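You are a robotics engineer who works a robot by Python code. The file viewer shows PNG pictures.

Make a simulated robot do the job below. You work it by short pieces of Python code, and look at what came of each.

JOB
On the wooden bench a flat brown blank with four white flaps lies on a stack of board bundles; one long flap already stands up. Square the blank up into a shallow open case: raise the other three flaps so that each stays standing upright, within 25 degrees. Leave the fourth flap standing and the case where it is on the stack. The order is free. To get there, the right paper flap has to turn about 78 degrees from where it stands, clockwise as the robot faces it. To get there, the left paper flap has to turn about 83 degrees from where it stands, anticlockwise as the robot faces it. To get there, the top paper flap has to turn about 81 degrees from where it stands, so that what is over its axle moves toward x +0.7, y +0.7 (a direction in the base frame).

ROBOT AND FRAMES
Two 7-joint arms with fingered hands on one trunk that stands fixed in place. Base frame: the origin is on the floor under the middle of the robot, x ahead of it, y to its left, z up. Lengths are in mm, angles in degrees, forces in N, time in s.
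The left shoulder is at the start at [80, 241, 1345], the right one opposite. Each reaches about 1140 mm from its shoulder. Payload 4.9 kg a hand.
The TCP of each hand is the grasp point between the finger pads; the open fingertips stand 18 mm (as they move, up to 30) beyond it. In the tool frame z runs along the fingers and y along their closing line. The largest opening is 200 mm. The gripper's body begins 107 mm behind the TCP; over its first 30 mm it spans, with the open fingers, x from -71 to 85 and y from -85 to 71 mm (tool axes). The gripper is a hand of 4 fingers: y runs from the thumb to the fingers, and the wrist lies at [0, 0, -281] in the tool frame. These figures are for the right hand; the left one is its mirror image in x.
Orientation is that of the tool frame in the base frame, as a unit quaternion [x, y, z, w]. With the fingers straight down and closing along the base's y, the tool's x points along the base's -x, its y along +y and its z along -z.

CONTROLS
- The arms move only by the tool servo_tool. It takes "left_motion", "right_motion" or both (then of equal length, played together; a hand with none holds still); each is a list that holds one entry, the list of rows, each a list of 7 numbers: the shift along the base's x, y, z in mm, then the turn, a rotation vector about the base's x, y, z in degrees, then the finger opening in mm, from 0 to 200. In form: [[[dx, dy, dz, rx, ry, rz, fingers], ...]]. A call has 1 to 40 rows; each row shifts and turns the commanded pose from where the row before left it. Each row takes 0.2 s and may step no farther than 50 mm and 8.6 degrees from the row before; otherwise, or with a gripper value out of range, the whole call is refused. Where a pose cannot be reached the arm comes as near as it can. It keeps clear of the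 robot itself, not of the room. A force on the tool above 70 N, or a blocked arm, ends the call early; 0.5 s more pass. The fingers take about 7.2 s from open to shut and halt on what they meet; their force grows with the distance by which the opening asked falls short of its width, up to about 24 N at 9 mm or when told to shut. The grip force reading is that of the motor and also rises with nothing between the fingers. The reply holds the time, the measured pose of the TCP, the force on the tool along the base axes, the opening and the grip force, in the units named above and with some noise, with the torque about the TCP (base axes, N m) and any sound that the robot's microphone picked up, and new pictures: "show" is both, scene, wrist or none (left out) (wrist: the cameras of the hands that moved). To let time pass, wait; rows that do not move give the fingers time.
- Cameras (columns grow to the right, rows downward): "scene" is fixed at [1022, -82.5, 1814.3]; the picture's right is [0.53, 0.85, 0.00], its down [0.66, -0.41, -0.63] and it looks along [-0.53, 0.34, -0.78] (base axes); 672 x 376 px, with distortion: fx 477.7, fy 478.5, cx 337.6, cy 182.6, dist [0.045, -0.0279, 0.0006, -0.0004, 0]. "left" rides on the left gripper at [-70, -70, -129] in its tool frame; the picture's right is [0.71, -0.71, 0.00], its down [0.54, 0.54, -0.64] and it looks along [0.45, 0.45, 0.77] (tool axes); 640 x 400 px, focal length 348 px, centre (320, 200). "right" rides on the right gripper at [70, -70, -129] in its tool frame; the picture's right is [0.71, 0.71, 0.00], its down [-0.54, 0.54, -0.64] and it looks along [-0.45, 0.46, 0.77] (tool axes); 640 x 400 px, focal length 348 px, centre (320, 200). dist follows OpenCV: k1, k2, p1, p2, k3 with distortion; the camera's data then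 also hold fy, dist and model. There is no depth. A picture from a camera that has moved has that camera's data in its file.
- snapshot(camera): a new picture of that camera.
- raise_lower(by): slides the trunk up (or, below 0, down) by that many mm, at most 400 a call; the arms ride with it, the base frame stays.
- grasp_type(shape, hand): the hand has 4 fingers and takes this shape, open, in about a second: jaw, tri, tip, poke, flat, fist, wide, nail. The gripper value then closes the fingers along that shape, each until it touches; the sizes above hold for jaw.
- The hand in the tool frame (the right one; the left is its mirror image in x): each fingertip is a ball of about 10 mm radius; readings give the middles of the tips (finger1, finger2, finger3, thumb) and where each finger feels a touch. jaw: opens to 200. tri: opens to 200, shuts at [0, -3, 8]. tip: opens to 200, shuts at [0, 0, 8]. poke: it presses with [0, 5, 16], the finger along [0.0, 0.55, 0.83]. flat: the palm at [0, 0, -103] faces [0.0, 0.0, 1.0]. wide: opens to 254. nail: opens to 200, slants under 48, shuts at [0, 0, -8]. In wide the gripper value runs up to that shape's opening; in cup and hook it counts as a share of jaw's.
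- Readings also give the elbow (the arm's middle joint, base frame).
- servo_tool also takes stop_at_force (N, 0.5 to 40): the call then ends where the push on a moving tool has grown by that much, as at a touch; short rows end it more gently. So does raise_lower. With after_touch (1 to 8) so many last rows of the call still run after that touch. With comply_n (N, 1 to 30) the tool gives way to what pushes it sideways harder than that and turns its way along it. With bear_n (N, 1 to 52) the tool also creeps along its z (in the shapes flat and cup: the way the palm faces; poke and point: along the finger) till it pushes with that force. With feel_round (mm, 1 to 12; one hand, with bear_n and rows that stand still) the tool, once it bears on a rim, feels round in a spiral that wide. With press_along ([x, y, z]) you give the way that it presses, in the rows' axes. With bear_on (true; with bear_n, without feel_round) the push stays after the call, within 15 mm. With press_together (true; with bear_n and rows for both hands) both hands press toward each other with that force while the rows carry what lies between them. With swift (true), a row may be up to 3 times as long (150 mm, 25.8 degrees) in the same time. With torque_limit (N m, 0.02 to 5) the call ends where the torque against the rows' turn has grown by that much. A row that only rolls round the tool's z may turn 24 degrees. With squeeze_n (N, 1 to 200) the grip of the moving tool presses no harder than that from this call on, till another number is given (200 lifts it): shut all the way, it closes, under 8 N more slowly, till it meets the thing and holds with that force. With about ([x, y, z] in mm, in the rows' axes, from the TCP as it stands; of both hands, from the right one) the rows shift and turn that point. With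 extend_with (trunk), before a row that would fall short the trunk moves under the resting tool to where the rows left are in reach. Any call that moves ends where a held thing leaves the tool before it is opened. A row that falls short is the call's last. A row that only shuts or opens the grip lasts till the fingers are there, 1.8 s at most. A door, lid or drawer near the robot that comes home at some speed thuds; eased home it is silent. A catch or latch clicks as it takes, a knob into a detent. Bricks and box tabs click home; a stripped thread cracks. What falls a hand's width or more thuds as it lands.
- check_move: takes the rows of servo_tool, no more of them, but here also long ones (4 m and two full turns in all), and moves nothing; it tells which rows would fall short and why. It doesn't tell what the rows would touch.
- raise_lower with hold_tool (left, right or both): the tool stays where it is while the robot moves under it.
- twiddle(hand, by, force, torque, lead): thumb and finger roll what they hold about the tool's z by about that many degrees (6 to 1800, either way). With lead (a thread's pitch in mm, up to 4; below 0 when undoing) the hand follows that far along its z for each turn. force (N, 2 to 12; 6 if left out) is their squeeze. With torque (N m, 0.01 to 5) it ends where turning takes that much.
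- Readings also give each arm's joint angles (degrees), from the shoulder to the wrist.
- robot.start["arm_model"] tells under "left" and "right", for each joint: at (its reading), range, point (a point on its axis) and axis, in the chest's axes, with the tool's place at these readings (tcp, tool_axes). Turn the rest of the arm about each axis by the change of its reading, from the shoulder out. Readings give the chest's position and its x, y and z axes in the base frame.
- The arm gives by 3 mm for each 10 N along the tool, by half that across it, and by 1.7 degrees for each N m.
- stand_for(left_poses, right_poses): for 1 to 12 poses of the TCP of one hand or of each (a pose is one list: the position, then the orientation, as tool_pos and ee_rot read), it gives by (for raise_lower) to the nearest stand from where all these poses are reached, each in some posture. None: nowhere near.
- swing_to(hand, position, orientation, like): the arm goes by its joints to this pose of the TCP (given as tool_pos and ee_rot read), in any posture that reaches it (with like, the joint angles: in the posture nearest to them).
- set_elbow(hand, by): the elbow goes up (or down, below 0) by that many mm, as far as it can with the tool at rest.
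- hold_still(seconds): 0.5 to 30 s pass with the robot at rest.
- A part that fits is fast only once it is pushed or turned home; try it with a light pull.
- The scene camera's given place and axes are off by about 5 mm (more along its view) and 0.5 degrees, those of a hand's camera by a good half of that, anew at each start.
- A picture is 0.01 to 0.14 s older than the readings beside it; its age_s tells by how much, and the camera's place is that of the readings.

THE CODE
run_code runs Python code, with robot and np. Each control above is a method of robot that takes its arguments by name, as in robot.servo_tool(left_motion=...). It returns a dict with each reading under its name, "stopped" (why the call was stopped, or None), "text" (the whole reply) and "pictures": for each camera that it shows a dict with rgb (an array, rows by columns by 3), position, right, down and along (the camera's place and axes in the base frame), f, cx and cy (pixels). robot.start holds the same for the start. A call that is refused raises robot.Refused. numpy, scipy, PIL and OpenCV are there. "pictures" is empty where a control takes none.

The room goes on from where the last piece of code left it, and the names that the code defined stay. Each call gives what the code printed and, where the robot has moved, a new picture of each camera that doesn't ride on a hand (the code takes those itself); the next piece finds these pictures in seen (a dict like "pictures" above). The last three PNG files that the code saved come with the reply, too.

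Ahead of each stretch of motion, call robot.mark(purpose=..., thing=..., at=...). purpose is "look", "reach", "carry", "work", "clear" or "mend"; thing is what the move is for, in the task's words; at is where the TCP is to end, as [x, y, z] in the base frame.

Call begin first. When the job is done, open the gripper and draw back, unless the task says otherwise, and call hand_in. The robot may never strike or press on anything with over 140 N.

Request:
begin()

```text
The code runs in /workdir/runs/start0.
time: 0.0
left_tool_pos: [338.6, 678.5, 1143.5]
left_ee_rot: [0.0, 1.0, 0.0, -0.001]
left_wrist_force: [0.1, 0.3, -0.3]
left_moment: [0.01, -0.01, 0.04]
left_gripper_width: 199.8
left_gripper_force: 0.1
left_shape: jaw
left_fingertips: [[-109.6, 0.3, 8.6], [-0.6, 110.6, 8.3], [109.3, 0.6, 7.8], [0.0, -110.5, 8.1]]
left_joint angles: [3.0, 102.4, 87.2, 118.6, -102.0, -86.7, -31.5]
left_elbow: [511.6, 305.4, 1443.1]
right_tool_pos: [763.0, -144.0, 1093.6]
right_ee_rot: [0.0, 1.0, -0.001, -0.001]
right_wrist_force: [0.7, -0.7, 0.3]
right_moment: [0.0, -0.01, 0.0]
right_gripper_width: 199.7
right_gripper_force: 0.0
right_shape: jaw
right_fingertips: [[108.4, -0.1, 8.1], [-0.1, 108.9, 7.8], [-109.5, 0.6, 7.9], [0.6, -110.1, 7.3]]
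right_joint angles: [27.3, 70.6, -61.2, 86.6, 66.3, -115.6, -41.3]
right_elbow: [476.2, -402.2, 1214.6]
trunk travel left (down, up): [-363.0, 477.0]
chest position: [7.0, 1.8, 1344.2]
chest axes: [[1.0, 0.0002, -0.005], [-0.0002, 1.0, -0.0008], [0.005, 0.0008, 1.0]]
at 0 s; pictures: scene
```

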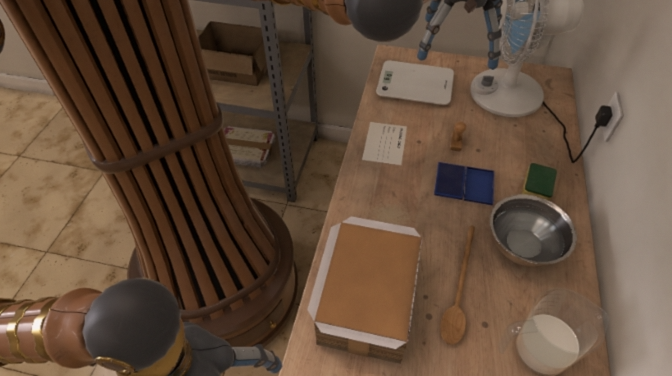

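```python
from PIL import Image
import cv2, json
print(robot.start.keys())
print(robot.start['arm_model'])
P={}
for c in ['scene','left','right']:
    r=robot.snapshot(camera=c)
    p=r['pictures'][c]; P[c]=p
    print(c,{k:v for k,v in p.items() if k!='rgb'})
    Image.fromarray(p['rgb']).save(c+'0.png')
im=Image.fromarray(P['scene']['rgb']).crop((290,195,450,376)).resize((960,1086),Image.BICUBIC); im.save('crop.png')
```

```text
dict_keys(['stopped', 'text', 'time', 'left_tool_pos', 'left_ee_rot', 'left_wrist_force', 'left_moment', 'left_gripper_width', 'left_gripper_force', 'left_shape', 'left_fingertips', 'left_joint angles', 'left_elbow', 'right_tool_pos', 'right_ee_rot', 'right_wrist_force', 'right_moment', 'right_gripper_width', 'right_gripper_force', 'right_shape', 'right_fingertips', 'right_joint angles', 'right_elbow', 'trunk travel left (down, up)', 'chest position', 'chest axes', 'pictures', 'arm_model'])
{'left': {'at': [2.98, 102.41, 87.17, 118.57, -102.05, -86.65, -31.51], 'range': [[-107.0, 107.0], [-66.0, 124.0], [-147.0, 147.0], [2.0, 147.0], [-164.0, 164.0], [-115.0, 115.0], [-172.0, 172.0]], 'point': [[72.7, 239.7, 111.0], [73.2, 239.8, 0.7], [203.9, 246.6, 30.2], [506.3, 303.7, 101.1], [471.6, 437.8, 101.8], [325.4, 676.7, 84.3], [326.0, 676.8, 14.3]], 'axis': [[-0.005, -0.0008, 1.0], [0.052, -0.9986, -0.0006], [-0.9742, -0.0506, -0.2199], [-0.2167, -0.0613, 0.9743], [0.5211, -0.8512, 0.0624], [0.8526, 0.5225, 0.0083], [-0.0091, -0.0009, 1.0]], 'slides': [False, False, False, False, False, False, False], 'tcp': [327.9, 677.0, -196.4], 'tool_axes': [[-1.0, 0.0001, -0.0091], [0.0001, 1.0, 0.0009], [0.0091, 0.0009, -1.0]]}, 'right': {'at': [27.32, 70.58, -61.19, 86.57, 66.3, -115.56, -41.31], 'range': [[-107.0, 107.0], [-66.0, 124.0], [-147.0, 147.0],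 [2.0, 147.0], [-164.0, 164.0], [-115.0, 115.0], [-172.0, 172.0]], 'point': [[72.7, -242.1, 110.6], [73.2, -242.1, 0.3], [185.9, -300.1, -43.8], [471.2, -406.3, -127.7], [582.6, -336.4, -84.6], [748.7, -146.3, 38.2], [749.3, -146.2, -31.8]], 'axis': [[0.005, 0.0008, -1.0], [-0.4589, -0.8885, -0.003], [0.8396, -0.4325, -0.3286], [0.0335, -0.5626, 0.8261], [0.5914, 0.6774, 0.4373], [0.7512, -0.6601, 0.0066], [0.0092, 0.0006, -1.0]], 'slides': [False, False, False, False, False, False, False], 'tcp': [751.2, -146.1, -242.5], 'tool_axes': [[-1.0, 0.0, -0.0092], [0.0, 1.0, 0.0006], [0.0092, 0.0006, -1.0]]}}
scene {'position': array([1022. ,  -82.5, 1814.3]), 'right': array([0.5337, 0.8457, 0.    ]), 'down': array([ 0.6575, -0.4149, -0.6289]), 'along': array([-0.5318,  0.3356, -0.7775]), 'f': 477.7, 'cx': 337.6, 'cy': 182.6, 'fy': 478.5, 'dist': array([ 0.045 , -0.0279,  0.0006, -0.0004,  0.    ]), 'model': 'radial', 'age_s': 0.112}
left {'position': array([ 409.6,  610.4, 1272.6]), 'right': array([-0.7072, -0.707 ,  0.0014]), 'down': array([-0.5411,  0.5426,  0.6425]), 'along': array([-0.455 ,  0.4536, -0.7663]), 'f': 348.1, 'cx': 320.0, 'cy': 200.0, 'age_s': 0.112}
right {'position': array([ 694. , -213.1, 1224.7]), 'right': array([-7.069e-01,  7.073e-01,  7.000e-04]), 'down': array([0.5425, 0.5415, 0.6423]), 'along': array([ 0.4539,  0.4544, -0.7665]), 'f': 348.1, 'cx': 320.0, 'cy': 200.0, 'age_s': 0.11}
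at 0 s; pictures: left0.png, right0.png, crop.png
```

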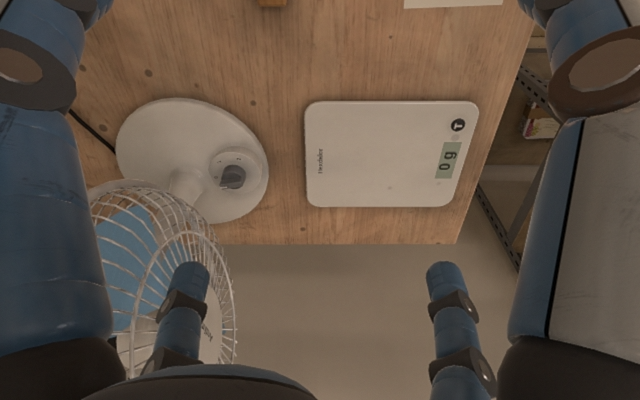

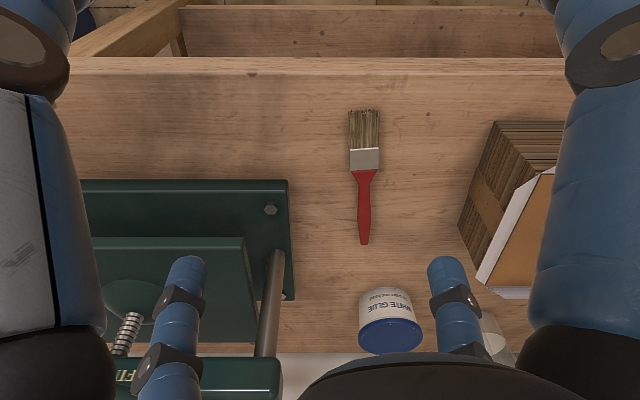

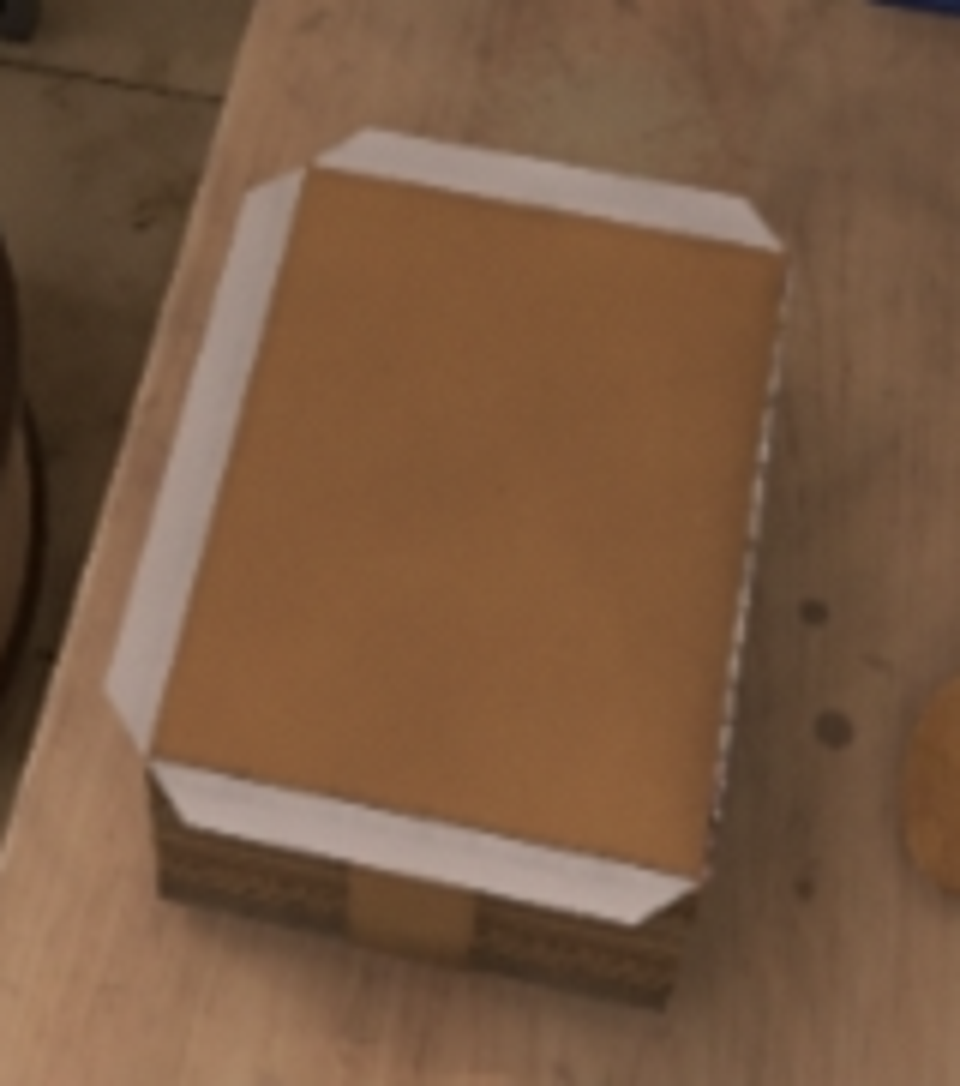

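```python
def avg(c,n=8):
    ims=[]
    for i in range(n):
        p=robot.snapshot(camera=c)['pictures'][c]; ims.append(p['rgb'].astype(float))
    p=dict(p); p['rgb']=np.clip(np.mean(ims,0),0,255).astype(np.uint8); return p
def crop(p,box,s,name,gain=1.0):
    a=np.clip(p['rgb'].astype(float)*gain,0,255).astype(np.uint8)
    im=Image.fromarray(a).crop(box).resize(((box[2]-box[0])*s,(box[3]-box[1])*s),Image.BICUBIC); im.save(name)
def ray(p,u,v):
    K=np.array([[p['f'],0,p['cx']],[0,p.get('fy',p['f']),p['cy']],[0,0,1]])
    d=p.get('dist',None)
    x,y=cv2.undistortPoints(np.array([[[u,v]]],float),K,None if d is None else np.array(d))[0,0]
    r=x*np.array(p['right'])+y*np.array(p['down'])+np.array(p['along'])
    return np.array(p['position']),r/np.linalg.norm(r)
def atz(p,u,v,z):
    o,d=ray(p,u,v); return o+d*(z-o[2])/d[2]
def tri(*obs):
    A=np.zeros((3,3));b=np.zeros(3);L=[]
    for p,u,v in obs:
        o,d=ray(p,u,v);M=np.eye(3)-np.outer(d,d);A+=M;b+=M@o;L.append((M,o))
    X=np.linalg.solve(A,b); return X,[np.linalg.norm(M@(X-o)) for M,o in L]
def proj(p,X):
    X=np.atleast_2d(np.array(X,float))-np.array(p['position'])
    C=np.stack([X@np.array(p['right']),X@np.array(p['down']),X@np.array(p['along'])],1)
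    K=np.array([[p['f'],0,p['cx']],[0,p.get('fy',p['f']),p['cy']],[0,0,1]])
    d=p.get('dist',None)
    return cv2.projectPoints(C,np.zeros(3),np.zeros(3),K,np.zeros(5) if d is None else np.array(d))[0][:,0]
S0=avg('scene');R0=avg('right');L0=avg('left',3)
crop(R0,(440,105,580,315),6,'r.png',1.3)
crop(S0,(295,205,435,370),7,'s.png',1.4)
crop(S0,(0,0,672,376),2,'s2.png',1.4)
np.set_printoptions(precision=1,suppress=True)
```

```text
at 0 s; pictures: r.png, s.png, s2.png
```

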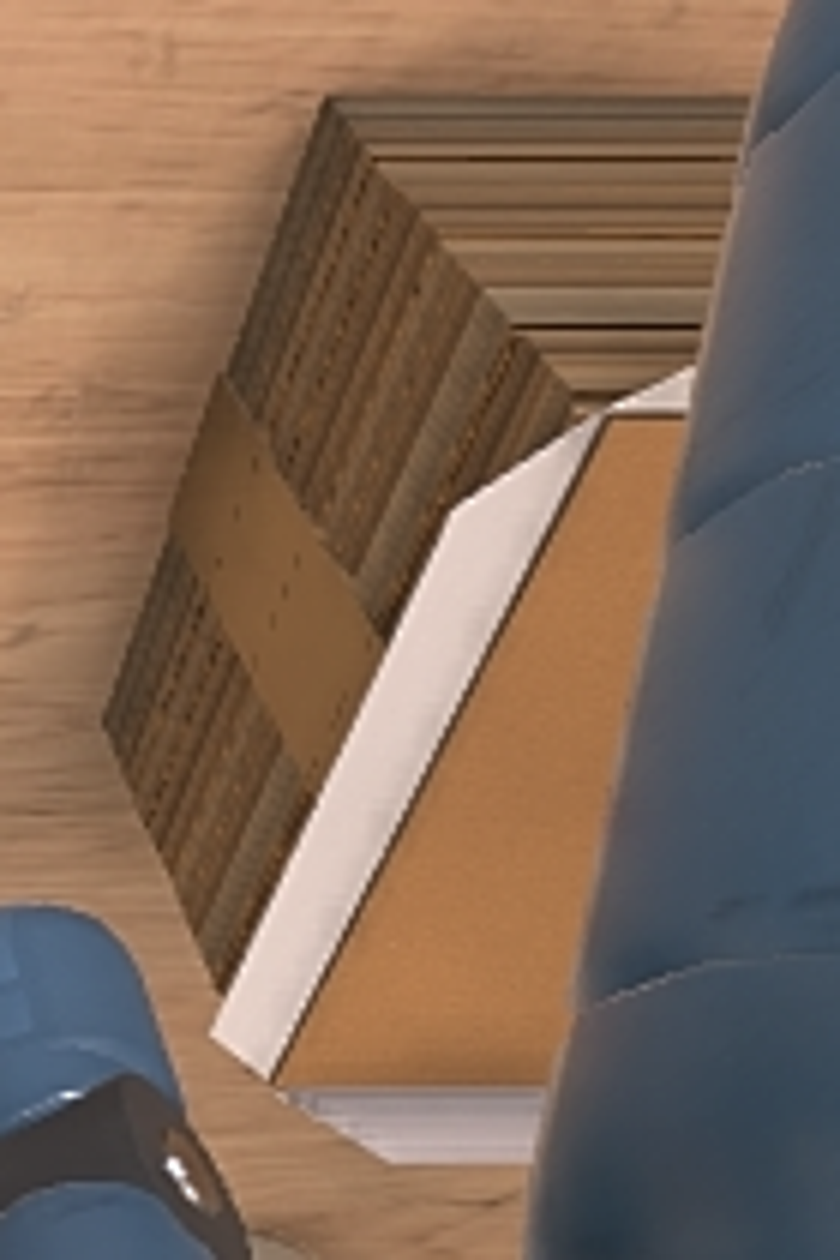

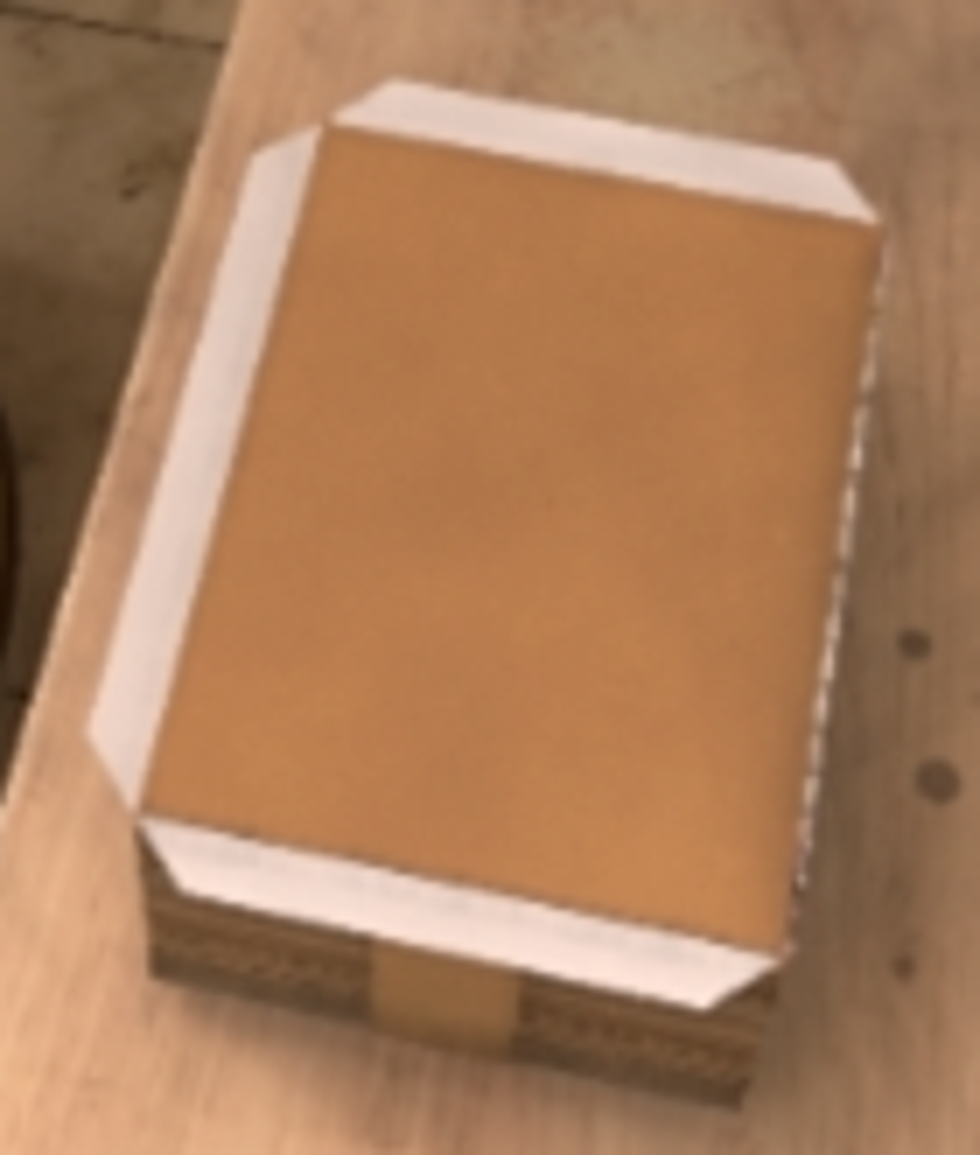

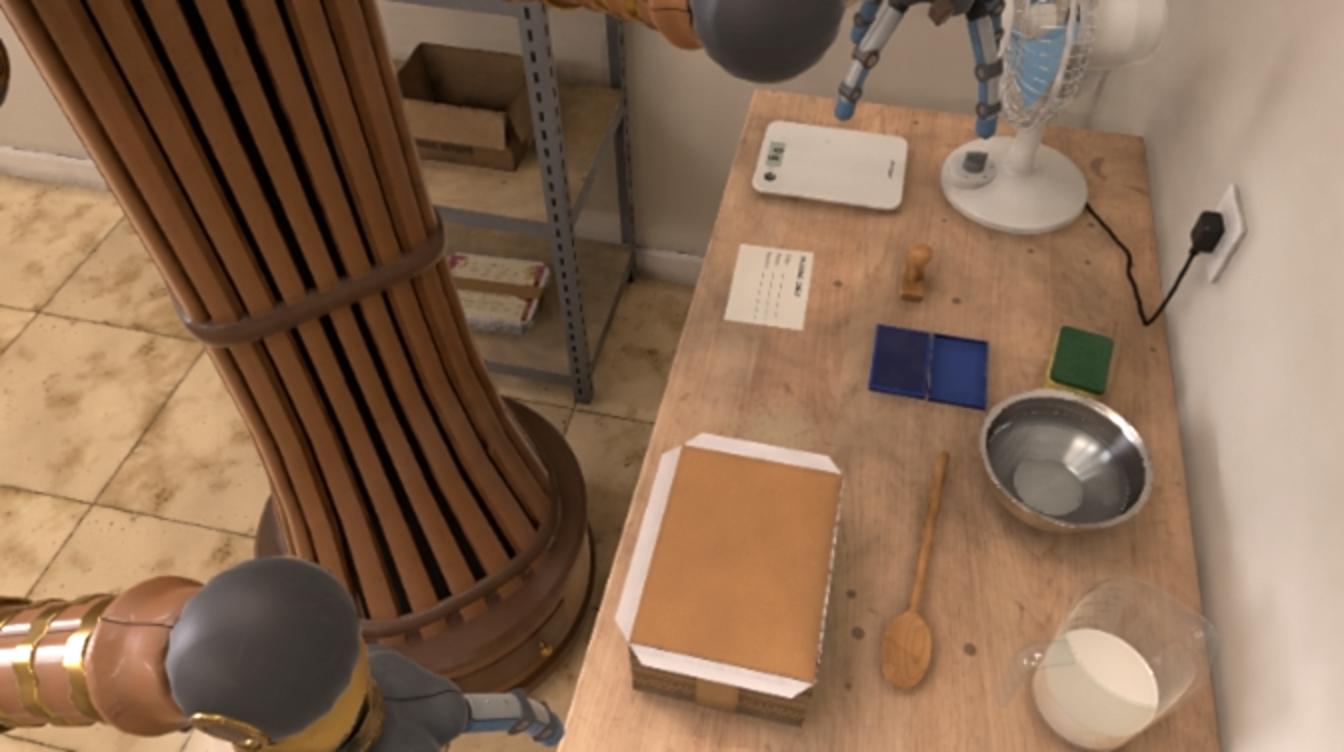

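```python
def s(u,v): return (S0,295+u/7-.5,205+v/7-.5)
def r(u,v): return (R0,440+u/6-.5,105+v/6-.5)
for n,a,b in [('nearR',s(140,812),r(606,414)),('farR',s(786,958),r(272,1086)),('flap near',s(183,889),r(449,514)),('flap far',s(706,1009),r(210,1035)),('bot near',s(152,975),r(327,97)),('bot far',s(741,1108),r(102,725))]:
    print(n,*tri(a,b))
for z in [945,955,965]:
  print(z)
  for n,a in [('nearR',s(140,812)),('farR',s(786,958)),('nearL',s(324,124)),('farL',s(884,224)),('nf1',s(88,735)),('nf2',s(253,157)),('lf1',s(393,79)),('lf2',s(835,162))]:
    print(n,atz(*a,z))
```

```text
nearR [684.8  78.  946.9] [np.float64(3.23637210522845), np.float64(3.2363721052284817)]
farR [810.2 200.7 949.7] [np.float64(3.1381407019268264), np.float64(3.1381407019266203)]
flap near [711.4  76.1 950.9] [np.float64(2.5256277871936725), np.float64(2.5256277871938435)]
flap far [810.3 174.7 950.3] [np.float64(2.7874871774010215), np.float64(2.7874871774010987)]
bot near [686.9  76.6 835.5] [np.float64(3.2491821660659377), np.float64(3.249182166065912)]
bot far [811.7 199.2 838.3] [np.float64(2.221419337970383), np.float64(2.2214193379703935)]
945
nearR [687.4  77.  945. ]
farR [811.9 200.4 945. ]
nearL [525.5 239.1 945. ]
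farL [647.8 364.3 945. ]
nf1 [660.9  76.1 945. ]
nf2 [524.1 213.8 945. ]
lf1 [522.7 266.8 945. ]
lf2 [621.9 365.7 945. ]
955
nearR [691.2  75.2 955. ]
farR [814.3 197.2 955. ]
nearL [531.2 235.4 955. ]
farL [652.1 359.2 955. ]
nf1 [665.   74.3 955. ]
nf2 [529.8 210.4 955. ]
lf1 [528.4 262.8 955. ]
lf2 [626.5 360.5 955. ]
965
nearR [695.1  73.4 965. ]
farR [816.7 193.9 965. ]
nearL [536.9 231.7 965. ]
farL [656.4 354.  965. ]
nf1 [669.2  72.4 965. ]
nf2 [535.5 207.  965. ]
lf1 [534.2 258.8 965. ]
lf2 [631.1 355.3 965. ]
at 0 s; pictures: none, as the robot has not moved
```

```python
from scipy.spatial.transform import Rotation as Rot, Slerp
U=np.array([1,1,0])/2**.5; V=np.array([-1,1,0])/2**.5; Z=np.array([0,0,1.])
B=np.stack([U,V,Z],1)
def loc(X): return np.array(X)@B
def wor(x): return B@np.array(x,float)
for n,(p,u,v,z) in {'press near':(R0,288,181,850),'press far':(R0,293,298,850),'glue':(R0,386,305,836),'brush':(R0,364,110,840),'brush2':(R0,364,243,840),'edge':(R0,300,75,836),'jug':(S0,545,345,836),'bowl':(S0,533,230,900),'pad':(S0,436,195,845),'edge2':(S0,330,205,836)}.items():
    print(n,loc(atz(p,u,v,z)))
print('tcp',loc(robot.start['right_tool_pos']))
def ori(yaw,tilt,roll=0):
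    # tool y heads toward yaw (deg from U, + to left); tool z tilted toward the same heading
    a=np.radians(45+yaw); h=np.array([np.cos(a),np.sin(a),0]); t=np.radians(tilt)
    z=h*np.sin(t)-Z*np.cos(t); y=h*np.cos(t)+Z*np.sin(t); x=np.cross(y,z)
    return Rot.from_matrix(np.stack([x,y,z],1))*Rot.from_euler('z',roll,degrees=True)
R_now=Rot.from_quat(robot.start['right_ee_rot']); p_now=np.array(robot.start['right_tool_pos'])
def chk(way,p=None,R=None,g=200):
    p=p_now if p is None else p; R=R_now if R is None else R
    rows=[]
    for q,Q in way:
        rows.append(list(q-p)+list((Q*R.inv()).as_rotvec(degrees=True))+[g]); p,R=q,Q
    return robot.check_move(right_motion=[[[float(x) for x in r_] for r_ in rows]])['text']
for tilt in [30,40]:
  for yaw in [50,70,90]:
    way=[(wor([627,-480,940]),ori(yaw,tilt)),(wor([627,-435,965]),ori(yaw,tilt)),(wor([560,-480,990]),ori(yaw/2,tilt)),(wor([490,-320,940]),ori(0,tilt)),(wor([535,-320,965]),ori(0,tilt)),(wor([520,-180,990]),ori(-yaw/2,tilt)),(wor([627,-160,940]),ori(-yaw,tilt)),(wor([627,-200,965]),ori(-yaw,tilt))]
    print(tilt,yaw,chk(way))
for t in robot.start['right_fingertips']:
    print(t,proj(R0,p_now+R_now.apply(t)))
crop(R0,(140,235,500,365),3,'r.png',1.3)
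```

```text
press near [ 620.7 -684.2  850. ]
press far [ 888.9 -690.9  850. ]
glue [ 933.  -512.6  836. ]
brush [ 523.3 -589.   840. ]
brush2 [ 752.7 -570.5  840. ]
edge [ 483.1 -663.6  836. ]
jug [ 998.7 -332.   836. ]
bowl [963.3 -96.4 900. ]
pad [745.3  -0.5 845. ]
edge2 [487.1 -84.7 836. ]
tcp [ 437.7 -641.3 1093.6]
30 50 every row is in reach
right fingertips at the last pose, as now bent (base frame): [[596.0, 409.0, 960.0], [681.0, 292.0, 1015.0], [577.0, 192.0, 960.0], [492.0, 308.0, 905.0]]
30 70 every row is in reach
right fingertips at the last pose, as now bent (base frame): [[633.0, 398.0, 960.0], [672.0, 259.0, 1015.0], [540.0, 200.0, 960.0], [500.0, 339.0, 905.0]]
30 90 every row is in reach
right fingertips at the last pose, as now bent (base frame): [[663.0, 375.0, 960.0], [652.0, 231.0, 1015.0], [508.0, 221.0, 960.0], [518.0, 365.0, 905.0]]
40 50 every row is in reach
right fingertips at the last pose, as now bent (base frame): [[598.0, 409.0, 961.0], [671.0, 293.0, 1031.0], [578.0, 191.0, 961.0], [504.0, 307.0, 890.0]]
40 70 every row is in reach
right fingertips at the last pose, as now bent (base frame): [[634.0, 397.0, 961.0], [663.0, 263.0, 1031.0], [541.0, 200.0, 961.0], [511.0, 334.0, 890.0]]
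40 90 right hand would fall short: row 1 (row 1: the arm is stretched; short by 14.0 mm and 3.0 degrees; another posture of the arm reaches the last pose; with extend_with the robot looks for a place from which the rows are in reach)
right fingertips at the last pose, as now bent (base frame): [[664.0, 374.0, 961.0], [645.0, 238.0, 1031.0], [509.0, 220.0, 961.0], [527.0, 356.0, 890.0]]
[108.4, -0.1, 8.1] [[542.1 -12.6]]
[-0.1, 108.9, 7.8] [[442.4 270.8]]
[-109.5, 0.6, 7.9] [[197.9 271.6]]
[0.6, -110.1, 7.3] [[ 92.1 -17.3]]
at 0 s; pictures: scene, r.png
```

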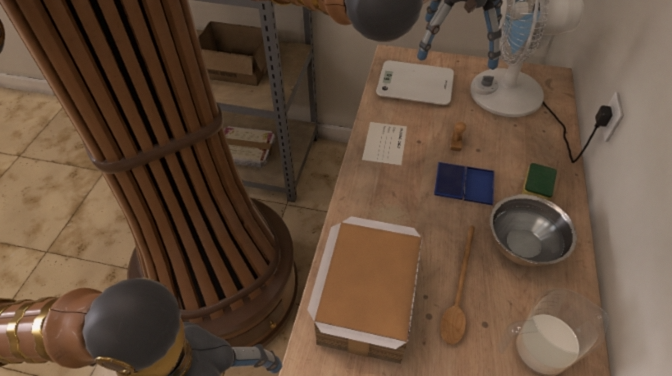

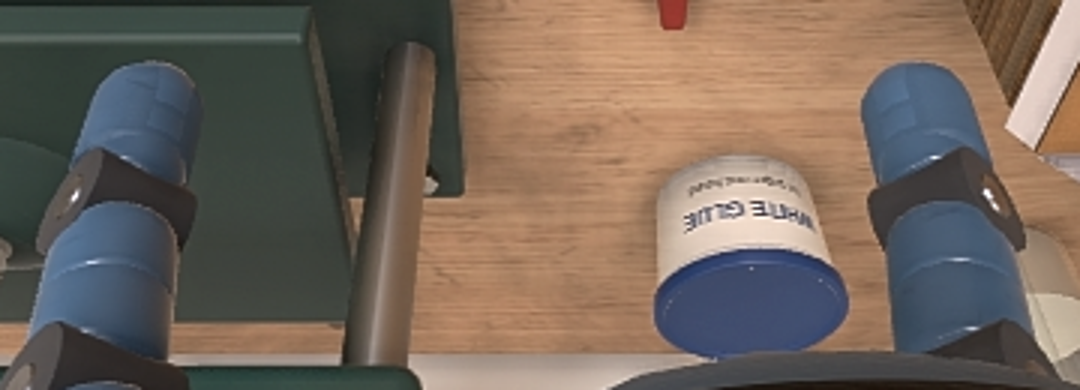

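```python
robot.mark(purpose='reach',thing='right paper flap',at=[float(x) for x in wor([620,-475,945])])
res=robot.grasp_type(shape='poke',hand='right'); print(res['text'])
R1=avg('right',4); crop(R1,(0,0,640,400),2,'r.png',1.3)
```

```text
time: 1.6
left_tool_pos: [338.8, 678.2, 1143.5]
left_ee_rot: [0.0, 1.0, -0.001, -0.001]
left_wrist_force: [0.8, 0.4, -0.3]
left_moment: [-0.05, 0.03, 0.02]
left_gripper_width: 199.8
left_gripper_force: 0.1
left_shape: jaw
left_fingertips: [[-109.6, 0.3, 8.6], [-0.6, 110.6, 8.3], [109.3, 0.6, 7.8], [0.0, -110.5, 8.1]]
left_joint angles: [3.0, 102.4, 87.1, 118.5, -102.1, -86.7, -31.4]
left_elbow: [510.8, 303.1, 1442.7]
right_tool_pos: [763.0, -143.9, 1093.9]
right_ee_rot: [0.0, 1.0, -0.001, -0.002]
right_wrist_force: [0.0, 0.4, 0.6]
right_moment: [0.0, -0.02, -0.02]
right_gripper_width: 0.0
right_gripper_force: 0.0
right_shape: poke
right_fingertips: [[32.2, -0.4, -36.6], [-0.1, 32.1, -34.4], [-30.4, -0.5, -36.4], [0.2, 2.1, 6.9]]
right_joint angles: [27.2, 70.6, -61.2, 86.5, 66.3, -115.6, -41.3]
right_elbow: [477.3, -406.1, 1215.7]
trunk travel left (down, up): [-363.0, 477.0]
chest position: [7.1, 1.8, 1344.2]
chest axes: [[1.0, 0.0, -0.005], [0.0, 1.0, -0.0008], [0.005, 0.0008, 1.0]]
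at 2 s; pictures: scene, r.png
```

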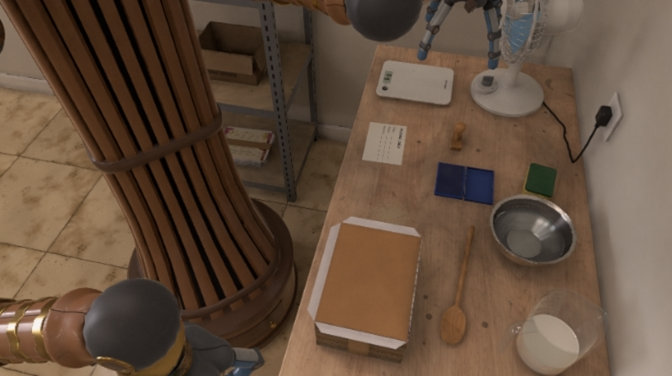

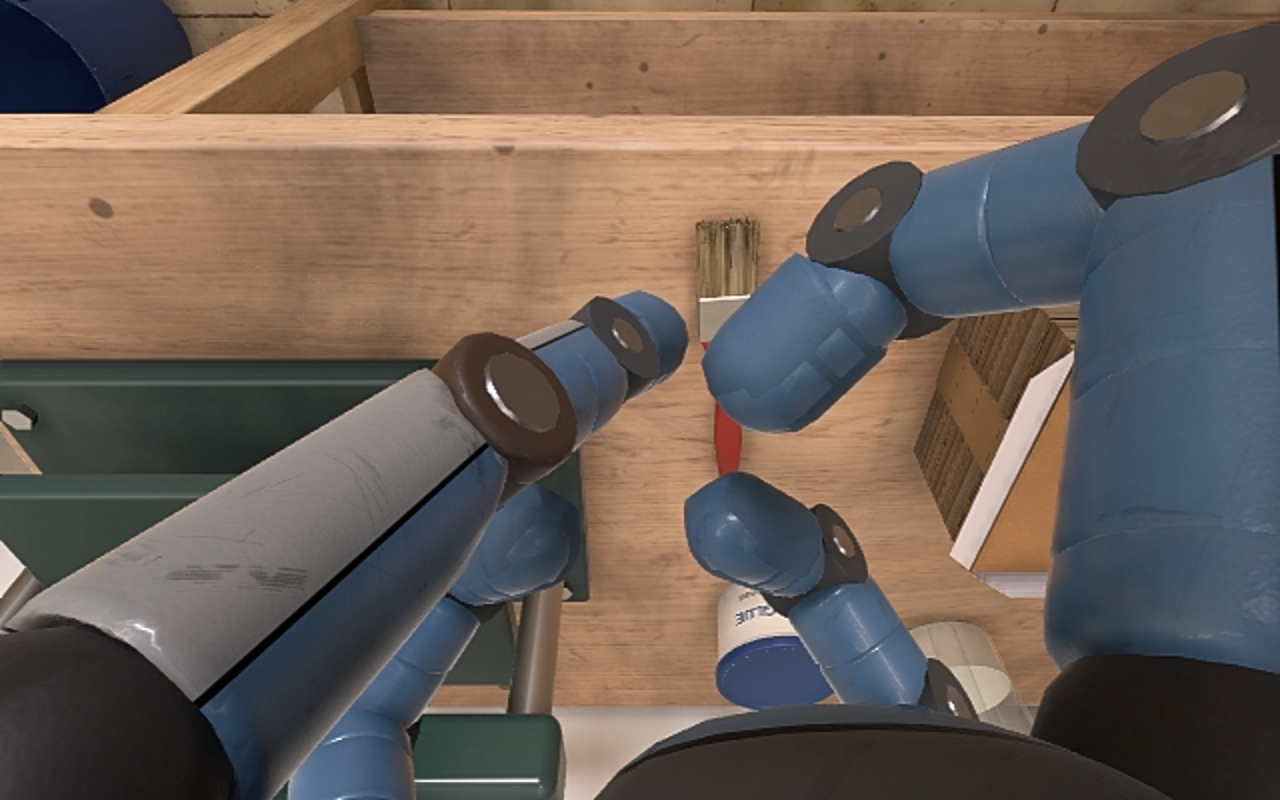

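```python
TIP=np.array([0.2,2.1,6.9])
cmd={'p':p_now.copy(),'R':R_now}
def ball(res):
    return loc(np.array(res['right_tool_pos'])+Rot.from_quat(res['right_ee_rot']).apply(res['right_fingertips'][3]))
def cball(): return loc(cmd['p']+cmd['R'].apply(TIP))
def mkrows(way):
    p,R=cmd['p'],cmd['R'];rows=[]
    for b,Q in way:
        q=wor(b)-Q.apply(TIP)
        rows.append([float(x) for x in list(q-p)+list((Q*R.inv()).as_rotvec(degrees=True))+[0]]);p,R=q,Q
    return rows,p,R
def go(way,**kw):
    rows,p,R=mkrows(way)
    res=robot.servo_tool(right_motion=[rows],**kw)
    if res['stopped']: cmd['p']=np.array(res['right_tool_pos']);cmd['R']=Rot.from_quat(res['right_ee_rot'])
    else: cmd['p'],cmd['R']=p,R
    print('t',res['time'],'stop',res['stopped'],'ball',ball(res),'aim',np.array(way[-1][0]),'F',loc(res['right_wrist_force']),'tip',res['right_fingertips'][3],'J',res['right_joint angles'])
    for l in res['text'].split('\n'):
        if not l.startswith(('left_','right_tool','right_ee','right_wrist','right_moment','right_grip','right_shape','right_fingertips','right_joint','right_elbow','trunk','chest','time')): print('  ',l)
    return res
def ease(n): 
    t=np.arange(1,n+1)/n; return t*t*(3-2*t)
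def line(b,Q,n):
    b0=cball(); sl=Slerp([0,1],Rot.concatenate([cmd['R'],Q]))
    return [(b0+(np.array(b)-b0)*t,sl(t)) for t in ease(n)]
def mark(purpose,thing,way):
    robot.mark(purpose=purpose,thing=thing,at=[round(float(x),1) for x in mkrows(way)[1]])
QR=ori(80,28)
way=line([625,-476,942],QR,12)
c=robot.check_move(right_motion=[mkrows(way)[0]])['text'];print(c)
if c.startswith('every'):
    mark('reach','right paper flap',way); res=go(way)
    R2=avg('right',4);S2=avg('scene',4); crop(R2,(0,0,640,400),2,'r.png',1.3)
```

```text
every row is in reach
right fingertips at the last pose, as now bent (base frame): [[762.0, 67.0, 981.0], [773.0, 110.0, 995.0], [815.0, 104.0, 981.0], [777.0, 104.0, 944.0]]
t 4.7 stop None ball [ 622.6 -478.   939.3] aim [ 625. -476.  942.] F [-0.2 -1.1 -0.2] tip [0.6, 0.1, 8.2] J [5.4, 69.4, -67.2, 49.2, 87.6, -89.9, -85.2]
   right joints allow a turn about the tool's z of: [260.0, -80.0]
at 5 s; pictures: scene, r.png
```

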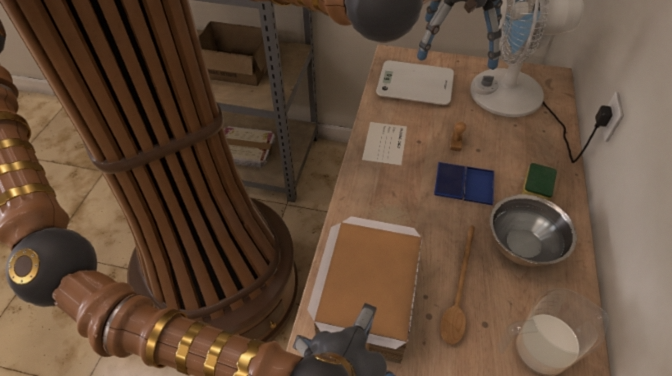

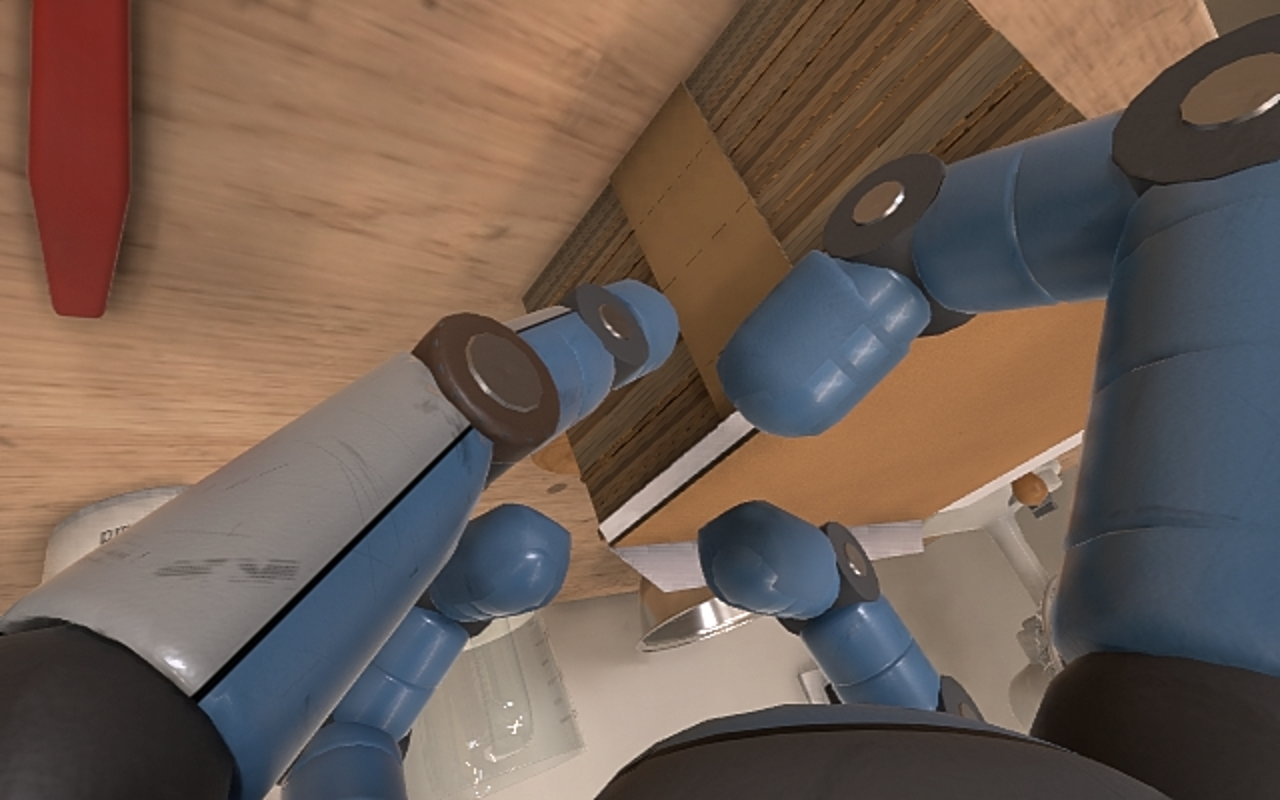

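```python
crop(R2,(250,125,400,305),7,'r.png',1.4)
crop(R2,(420,200,560,290),7,'r2.png',1.4)
print(res['right_fingertips'],res['right_tool_pos'],res['right_ee_rot'])
rr=robot.snapshot(camera='right');print(rr['text'])
```

```text
[[34.1, 0.7, -39.2], [-0.5, 34.4, -38.0], [-34.4, 0.6, -39.4], [0.6, 0.1, 8.2]] [781.0, 99.3, 946.5] [-0.288, 0.926, 0.232, -0.073]
taken
at 5 s; pictures: r.png, r2.png
```

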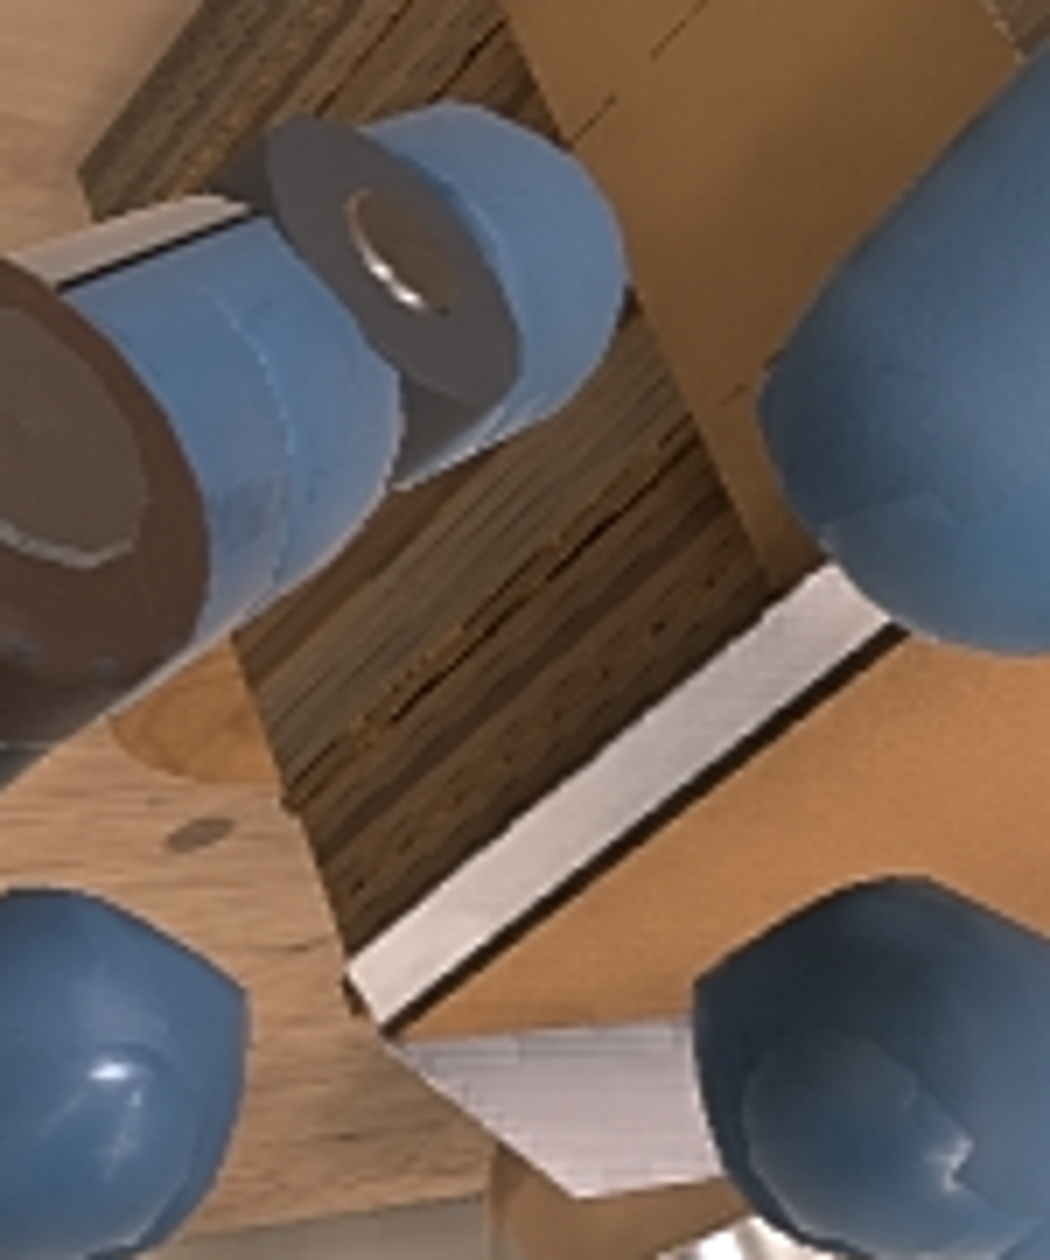

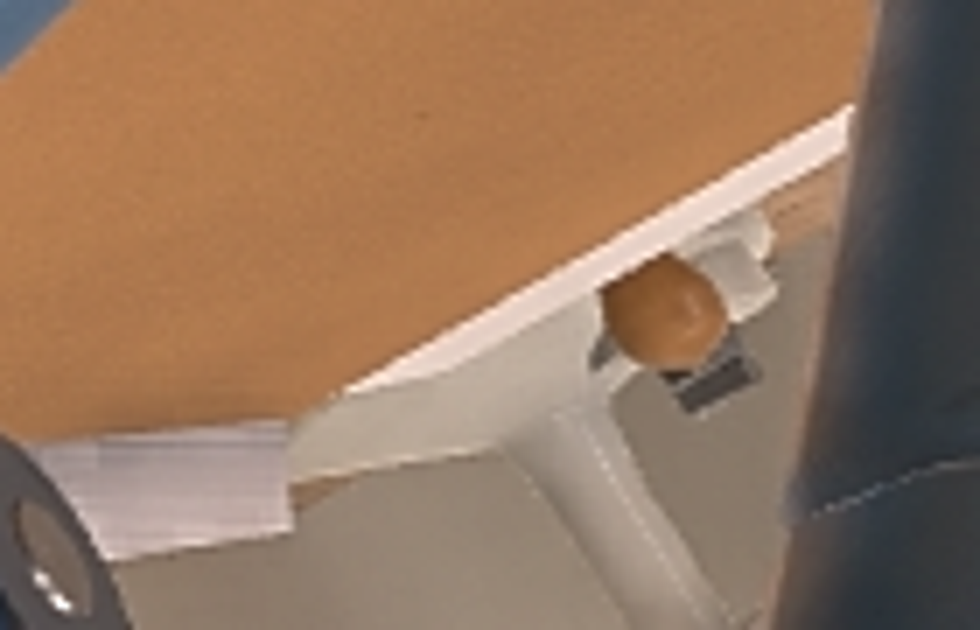

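```python
from scipy.optimize import least_squares
TIP=np.array([0.3,0,8.0])
def a_(u,v): return (R2,250+u/7-.5,125+v/7-.5)
def b_(u,v): return (R2,420+u/7-.5,200+v/7-.5)
def corr(p,d):
    A=np.stack([p['right'],p['down'],p['along']],1); A2=A@Rot.from_rotvec(d[3:],degrees=True).as_matrix()
    q=dict(p);q['position']=p['position']+A@d[:3];q['right'],q['down'],q['along']=A2.T;return q
def pts(m):
    u0,u1,v0,v1,zt,zb,L,c,aR,aL,h,yaw=m
    zh=zt-h;cs=lambda a:(L*np.cos(np.radians(a)),zh+L*np.sin(np.radians(a)))
    D={'nR':[u0,v0,zt],'fR':[u1,v0,zt],'nL':[u0,v1,zt],'fL':[u1,v1,zt],'bn':[u0,v0,zb],'bf':[u1,v0,zb]}
    w,z=cs(aR);D['Rn']=[u0+c,v0-w,z];D['Rf']=[u1-c,v0-w,z]
    w,z=cs(aL);D['Ln']=[u0+c,v1+w,z];D['Lf']=[u1-c,v1+w,z]
    w,z=cs(9);D['Nr']=[u0-w,v0+c,z];D['Nl']=[u0-w,v1-c,z]
    D['Fr']=[u1,v0+c,zh+L];D['Fl']=[u1,v1-c,zh+L]
    C=np.array([(u0+u1)/2,(v0+v1)/2,0]);Rz=Rot.from_euler('z',yaw,degrees=True)
    return {k:wor(C+Rz.apply(np.array(x)-C)) for k,x in D.items()}
obs=[('nR',s(140,812)),('fR',s(786,958)),('nL',s(324,124)),('fL',s(884,224)),('Rn',s(183,889)),('Rf',s(706,1009)),('bn',s(152,975)),('bf',s(741,1108)),('Nr',s(88,735)),('Nl',s(253,157)),('Ln',s(393,79)),('Lf',s(835,162)),
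('nR',r(610,417)),('fR',r(274,1087)),('Rn',r(449,514)),('Rf',r(210,1035)),('bn',r(327,97)),('bf',r(102,725)),('Fr',r(390,1163)),
('fR',a_(390,1041)),('Rf',a_(347,974)),('bf',a_(78,176)),('Fr',a_(576,1198)),('fL',b_(300,417)),('Fl',b_(293,529)),('Lf',b_(440,374))]
tipobs=[(R0,p_now+R_now.apply([0,109.5,8]),445,272),(R0,p_now+R_now.apply([-109.5,0,8]),190,272.5),
        (R2,np.array(res['right_tool_pos'])+Rot.from_quat(res['right_ee_rot']).apply(TIP),250+462/7-.5,125+268/7-.5)]
m0=np.array([540,715,-430,-203,948,836,18,18,12,7,1,0.])
def resid(x):
    m,ds,dh=x[:12],x[12:18],x[18:24];D=pts(m);out=[]
    for k,(p,u,v) in obs:
        q=corr(p,ds if 'dist' in p else dh); out+=list((proj(q,D[k])[0]-[u,v])/(1.2 if k[0]=='b' else .5))
    for p,X,u,v in tipobs: out+=list((proj(corr(p,dh),X)[0]-[u,v])/2.5)
    out+=list(ds/[5,5,8,.5,.5,.5])+list(dh/[3,3,4,.3,.3,.3])+[(m[8]-9.5)/3,(m[9]-9.5)/3,(m[10]-1)/1,m[11]/1]
    return np.array(out)
sol=least_squares(resid,np.r_[m0,np.zeros(12)]);sd=np.sqrt(np.diag(np.linalg.inv(sol.jac.T@sol.jac)))
np.set_printoptions(precision=2,suppress=True)
print(sol.x[:12],sd[:12],sol.x[12:18],sol.x[18:],sol.fun,sep='\n')
```

```text
[ 534.    706.59 -430.52 -202.48  956.25  844.95   18.53   17.85    5.93
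    8.48    1.07    0.42]
[0.79 1.12 1.08 2.62 0.9  1.68 0.33 0.29 1.57 1.71 0.42 0.15]
[-0.29  0.69  5.07  0.36 -0.42 -0.28]
[-0.57  1.96  5.03  0.07  0.52 -0.15]
[-0.53  0.41 -0.4  -0.52  0.16 -0.83 -0.12  0.5   0.92  1.09 -0.03  0.06
  0.15 -0.35  0.18 -0.19  0.27 -0.27  0.16 -0.9   0.09  0.56 -0.72  0.03
 -1.    0.41 -0.48  0.32  0.8  -0.87  0.2   1.2   0.43 -1.06  0.93 -0.77
  0.58 -1.4  -0.87  0.45 -1.23  0.64  1.54 -0.16  1.51 -1.38 -2.27  1.13
  1.16  0.21  0.69  0.05 -0.77 -0.85  0.54 -1.06  0.57  1.87 -0.06  0.14
  0.63  0.71 -0.84 -0.56 -0.19  0.65  1.26  0.22  1.72 -0.51 -1.19 -0.34
  0.07  0.42]
at 5 s; pictures: none, as the robot has not moved
```

```python
for n,a,b in [('fR',r(274,1087),a_(390,1041)),('Rf',r(210,1035),a_(347,974)),('bf',r(102,725),a_(78,176)),('Fr',r(390,1163),a_(576,1198)),('brush end',(R0,364,244),(R2,39,158))]:
    X,e=tri(a,b);print(n,loc(X),np.array(e))
    X,e=tri((corr(a[0],sol.x[18:]),)+a[1:],(corr(b[0],sol.x[18:]),)+b[1:]);print('  corr',loc(X),np.array(e))
print({k:v for k,v in R2.items() if k!='rgb'})
Rq=Rot.from_quat(res['right_ee_rot']);print(Rq.inv().apply(R2['position']-res['right_tool_pos']),Rq.inv().apply(R2['along']))
print(R_now.inv().apply(R0['position']-p_now),R_now.inv().apply(R0['along']))
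from PIL import ImageDraw
im=Image.fromarray(np.clip(R2['rgb']*1.3,0,255).astype(np.uint8)).resize((1280,800),Image.BICUBIC);dr=ImageDraw.Draw(im)
for t in res['right_fingertips']:
    X=np.array(res['right_tool_pos'])+Rq.apply(t)
    for q,col in [(R2,'red'),(corr(R2,sol.x[18:]),'lime')]:
        c=(proj(q,X)[0]+.5)*2;rad=2*348*10/((X-q['position'])@q['along']);dr.ellipse([c[0]-rad,c[1]-rad,c[0]+rad,c[1]+rad],outline=col)
im.save('r.png')
```

```text
fR [ 708.42 -430.89  955.  ] [0.15 0.15]
  corr [ 707.13 -429.7   956.23] [0.02 0.02]
Rf [ 689.07 -450.46  956.32] [0.1 0.1]
  corr [ 687.99 -449.33  957.62] [0.11 0.11]
bf [ 708.93 -433.68  842.92] [1.14 1.14]
  corr [ 707.8  -431.82  845.91] [0.44 0.44]
Fr [ 709.2  -413.34  973.19] [0.24 0.24]
  corr [ 708.34 -412.06  973.88] [0.11 0.11]
brush end [ 719.86 -576.73  871.61] [0.88 0.88]
  corr [ 723.41 -572.08  870.33] [0.14 0.14]
{'position': array([ 792.6,  -40.2, 1027.9]), 'right': array([-0.94,  0.11,  0.33]), 'down': array([0.34, 0.45, 0.82]), 'along': array([-0.06,  0.89, -0.46]), 'f': 348.1, 'cx': 320.0, 'cy': 200.0, 'age_s': 0.101}
[  69.74  -68.71 -128.98] [-0.45  0.46  0.77]
[  69.26  -69.36 -130.82] [-0.46  0.46  0.76]
at 5 s; pictures: r.png
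```

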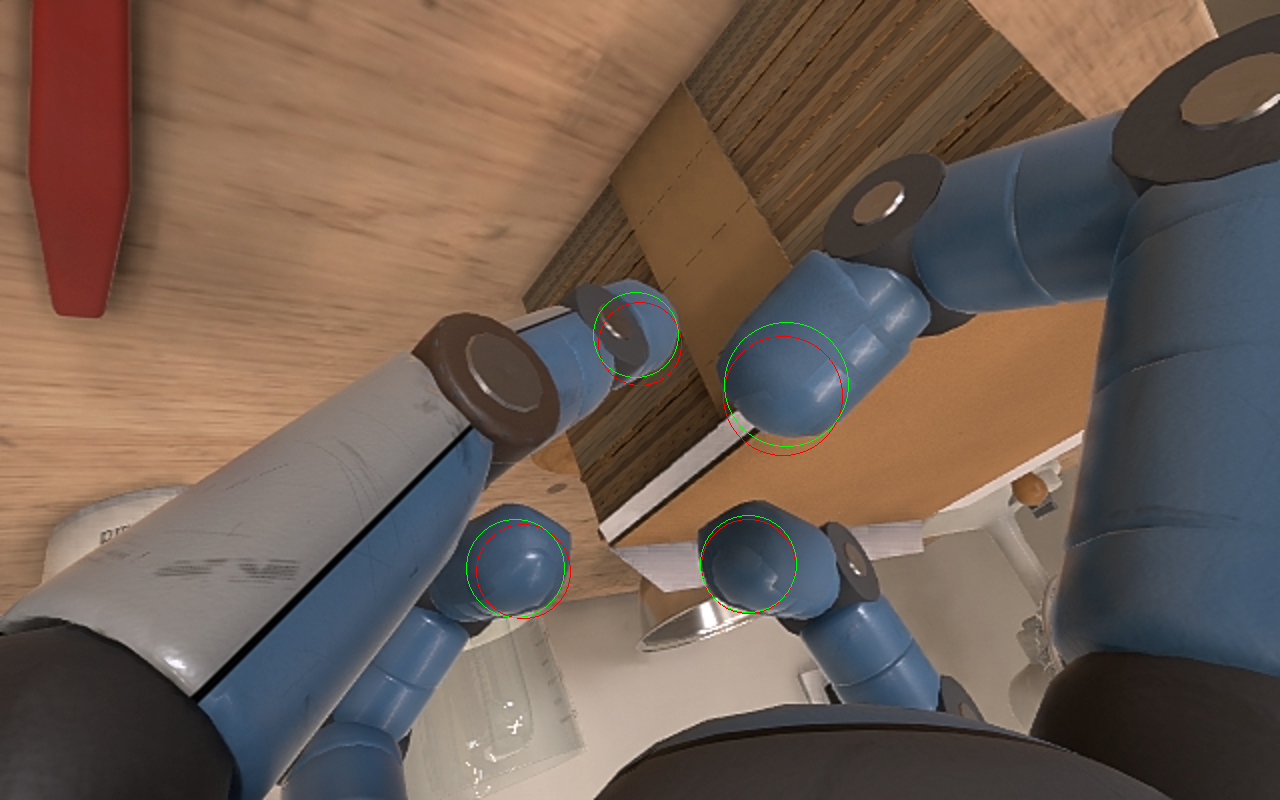

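```python
DH=sol.x[18:].copy();DS=sol.x[12:18].copy();M=sol.x[:12].copy()
def arc(H,out,al,d=14,rad=10.5):
    a=np.radians(al); w=d*np.cos(a)+rad*np.sin(a); z=d*np.sin(a)-rad*np.cos(a)
    return np.array(H)+np.array(out)*w+Z*z
HR=np.array([622,-430.3,955.2]);oR=np.array([0,-1.,0])
print(cball())
way=[(HR+oR*w+Z*z,QR) for w,z in [(43,-15),(34,-15),(25,-14.5),(19,-13),(16.5,-10)]]+[(arc(HR,oR,a),QR) for a in (15,24,33,42)]
mark('work','right paper flap',way);res=go(way)
R3=avg('right',3);crop(R3,(0,0,640,400),2,'r.png',1.3)
def overlay(p,d,box,sc,name,extra=[]):
    im=Image.fromarray(np.clip(p['rgb']*1.3,0,255).astype(np.uint8)).crop(box).resize(((box[2]-box[0])*sc,(box[3]-box[1])*sc),Image.BICUBIC);dr=ImageDraw.Draw(im);q=corr(p,d);D=pts(M)
    f=lambda X:tuple((proj(q,X)[0]+.5-box[:2])*sc)
    for k in ['nR','fR','nL','fL','Fr','Fl']:
        c=f(D[k]);dr.ellipse([c[0]-3,c[1]-3,c[0]+3,c[1]+3],outline='lime')
    for lab,X in extra:
        c=f(X);dr.ellipse([c[0]-2,c[1]-2,c[0]+2,c[1]+2],fill='red');dr.text((c[0]+4,c[1]),lab,fill='red')
    im.save(name)
def corner(flap,end,al):
    D=pts(M);L,c,h=M[6],M[7],M[10]
    A,Bc,o={'R':('nR','fR',-V),'L':('nL','fL',V),'N':('nR','nL',-U),'F':('fR','fL',U)}[flap]
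    if end: A,Bc=Bc,A
    e=D[Bc]-D[A];e/=np.linalg.norm(e);a=np.radians(al)
    return D[A]+e*c+o*L*np.cos(a)+Z*(L*np.sin(a)-h)
def scale(flap,als=(0,30,60,90,120)): return [(str(a),corner(flap,e,a)) for e in (0,1) for a in als]
overlay(R3,DH,(220,110,480,290),4,'r2.png',scale('R'))
```

```text
[ 624.67 -477.3   940.04]
t 7.6 stop None ball [ 619.71 -447.49  957.71] aim [ 622.   -447.73  956.76] F [ 0.07 -0.92 -0.5 ] tip [0.6, 0.1, 8.2] J [6.4, 68.6, -66.7, 56.2, 86.9, -90.9, -79.7]
   right joints allow a turn about the tool's z of: [250.0, -90.0]
at 8 s; pictures: scene, r.png, r2.png
```

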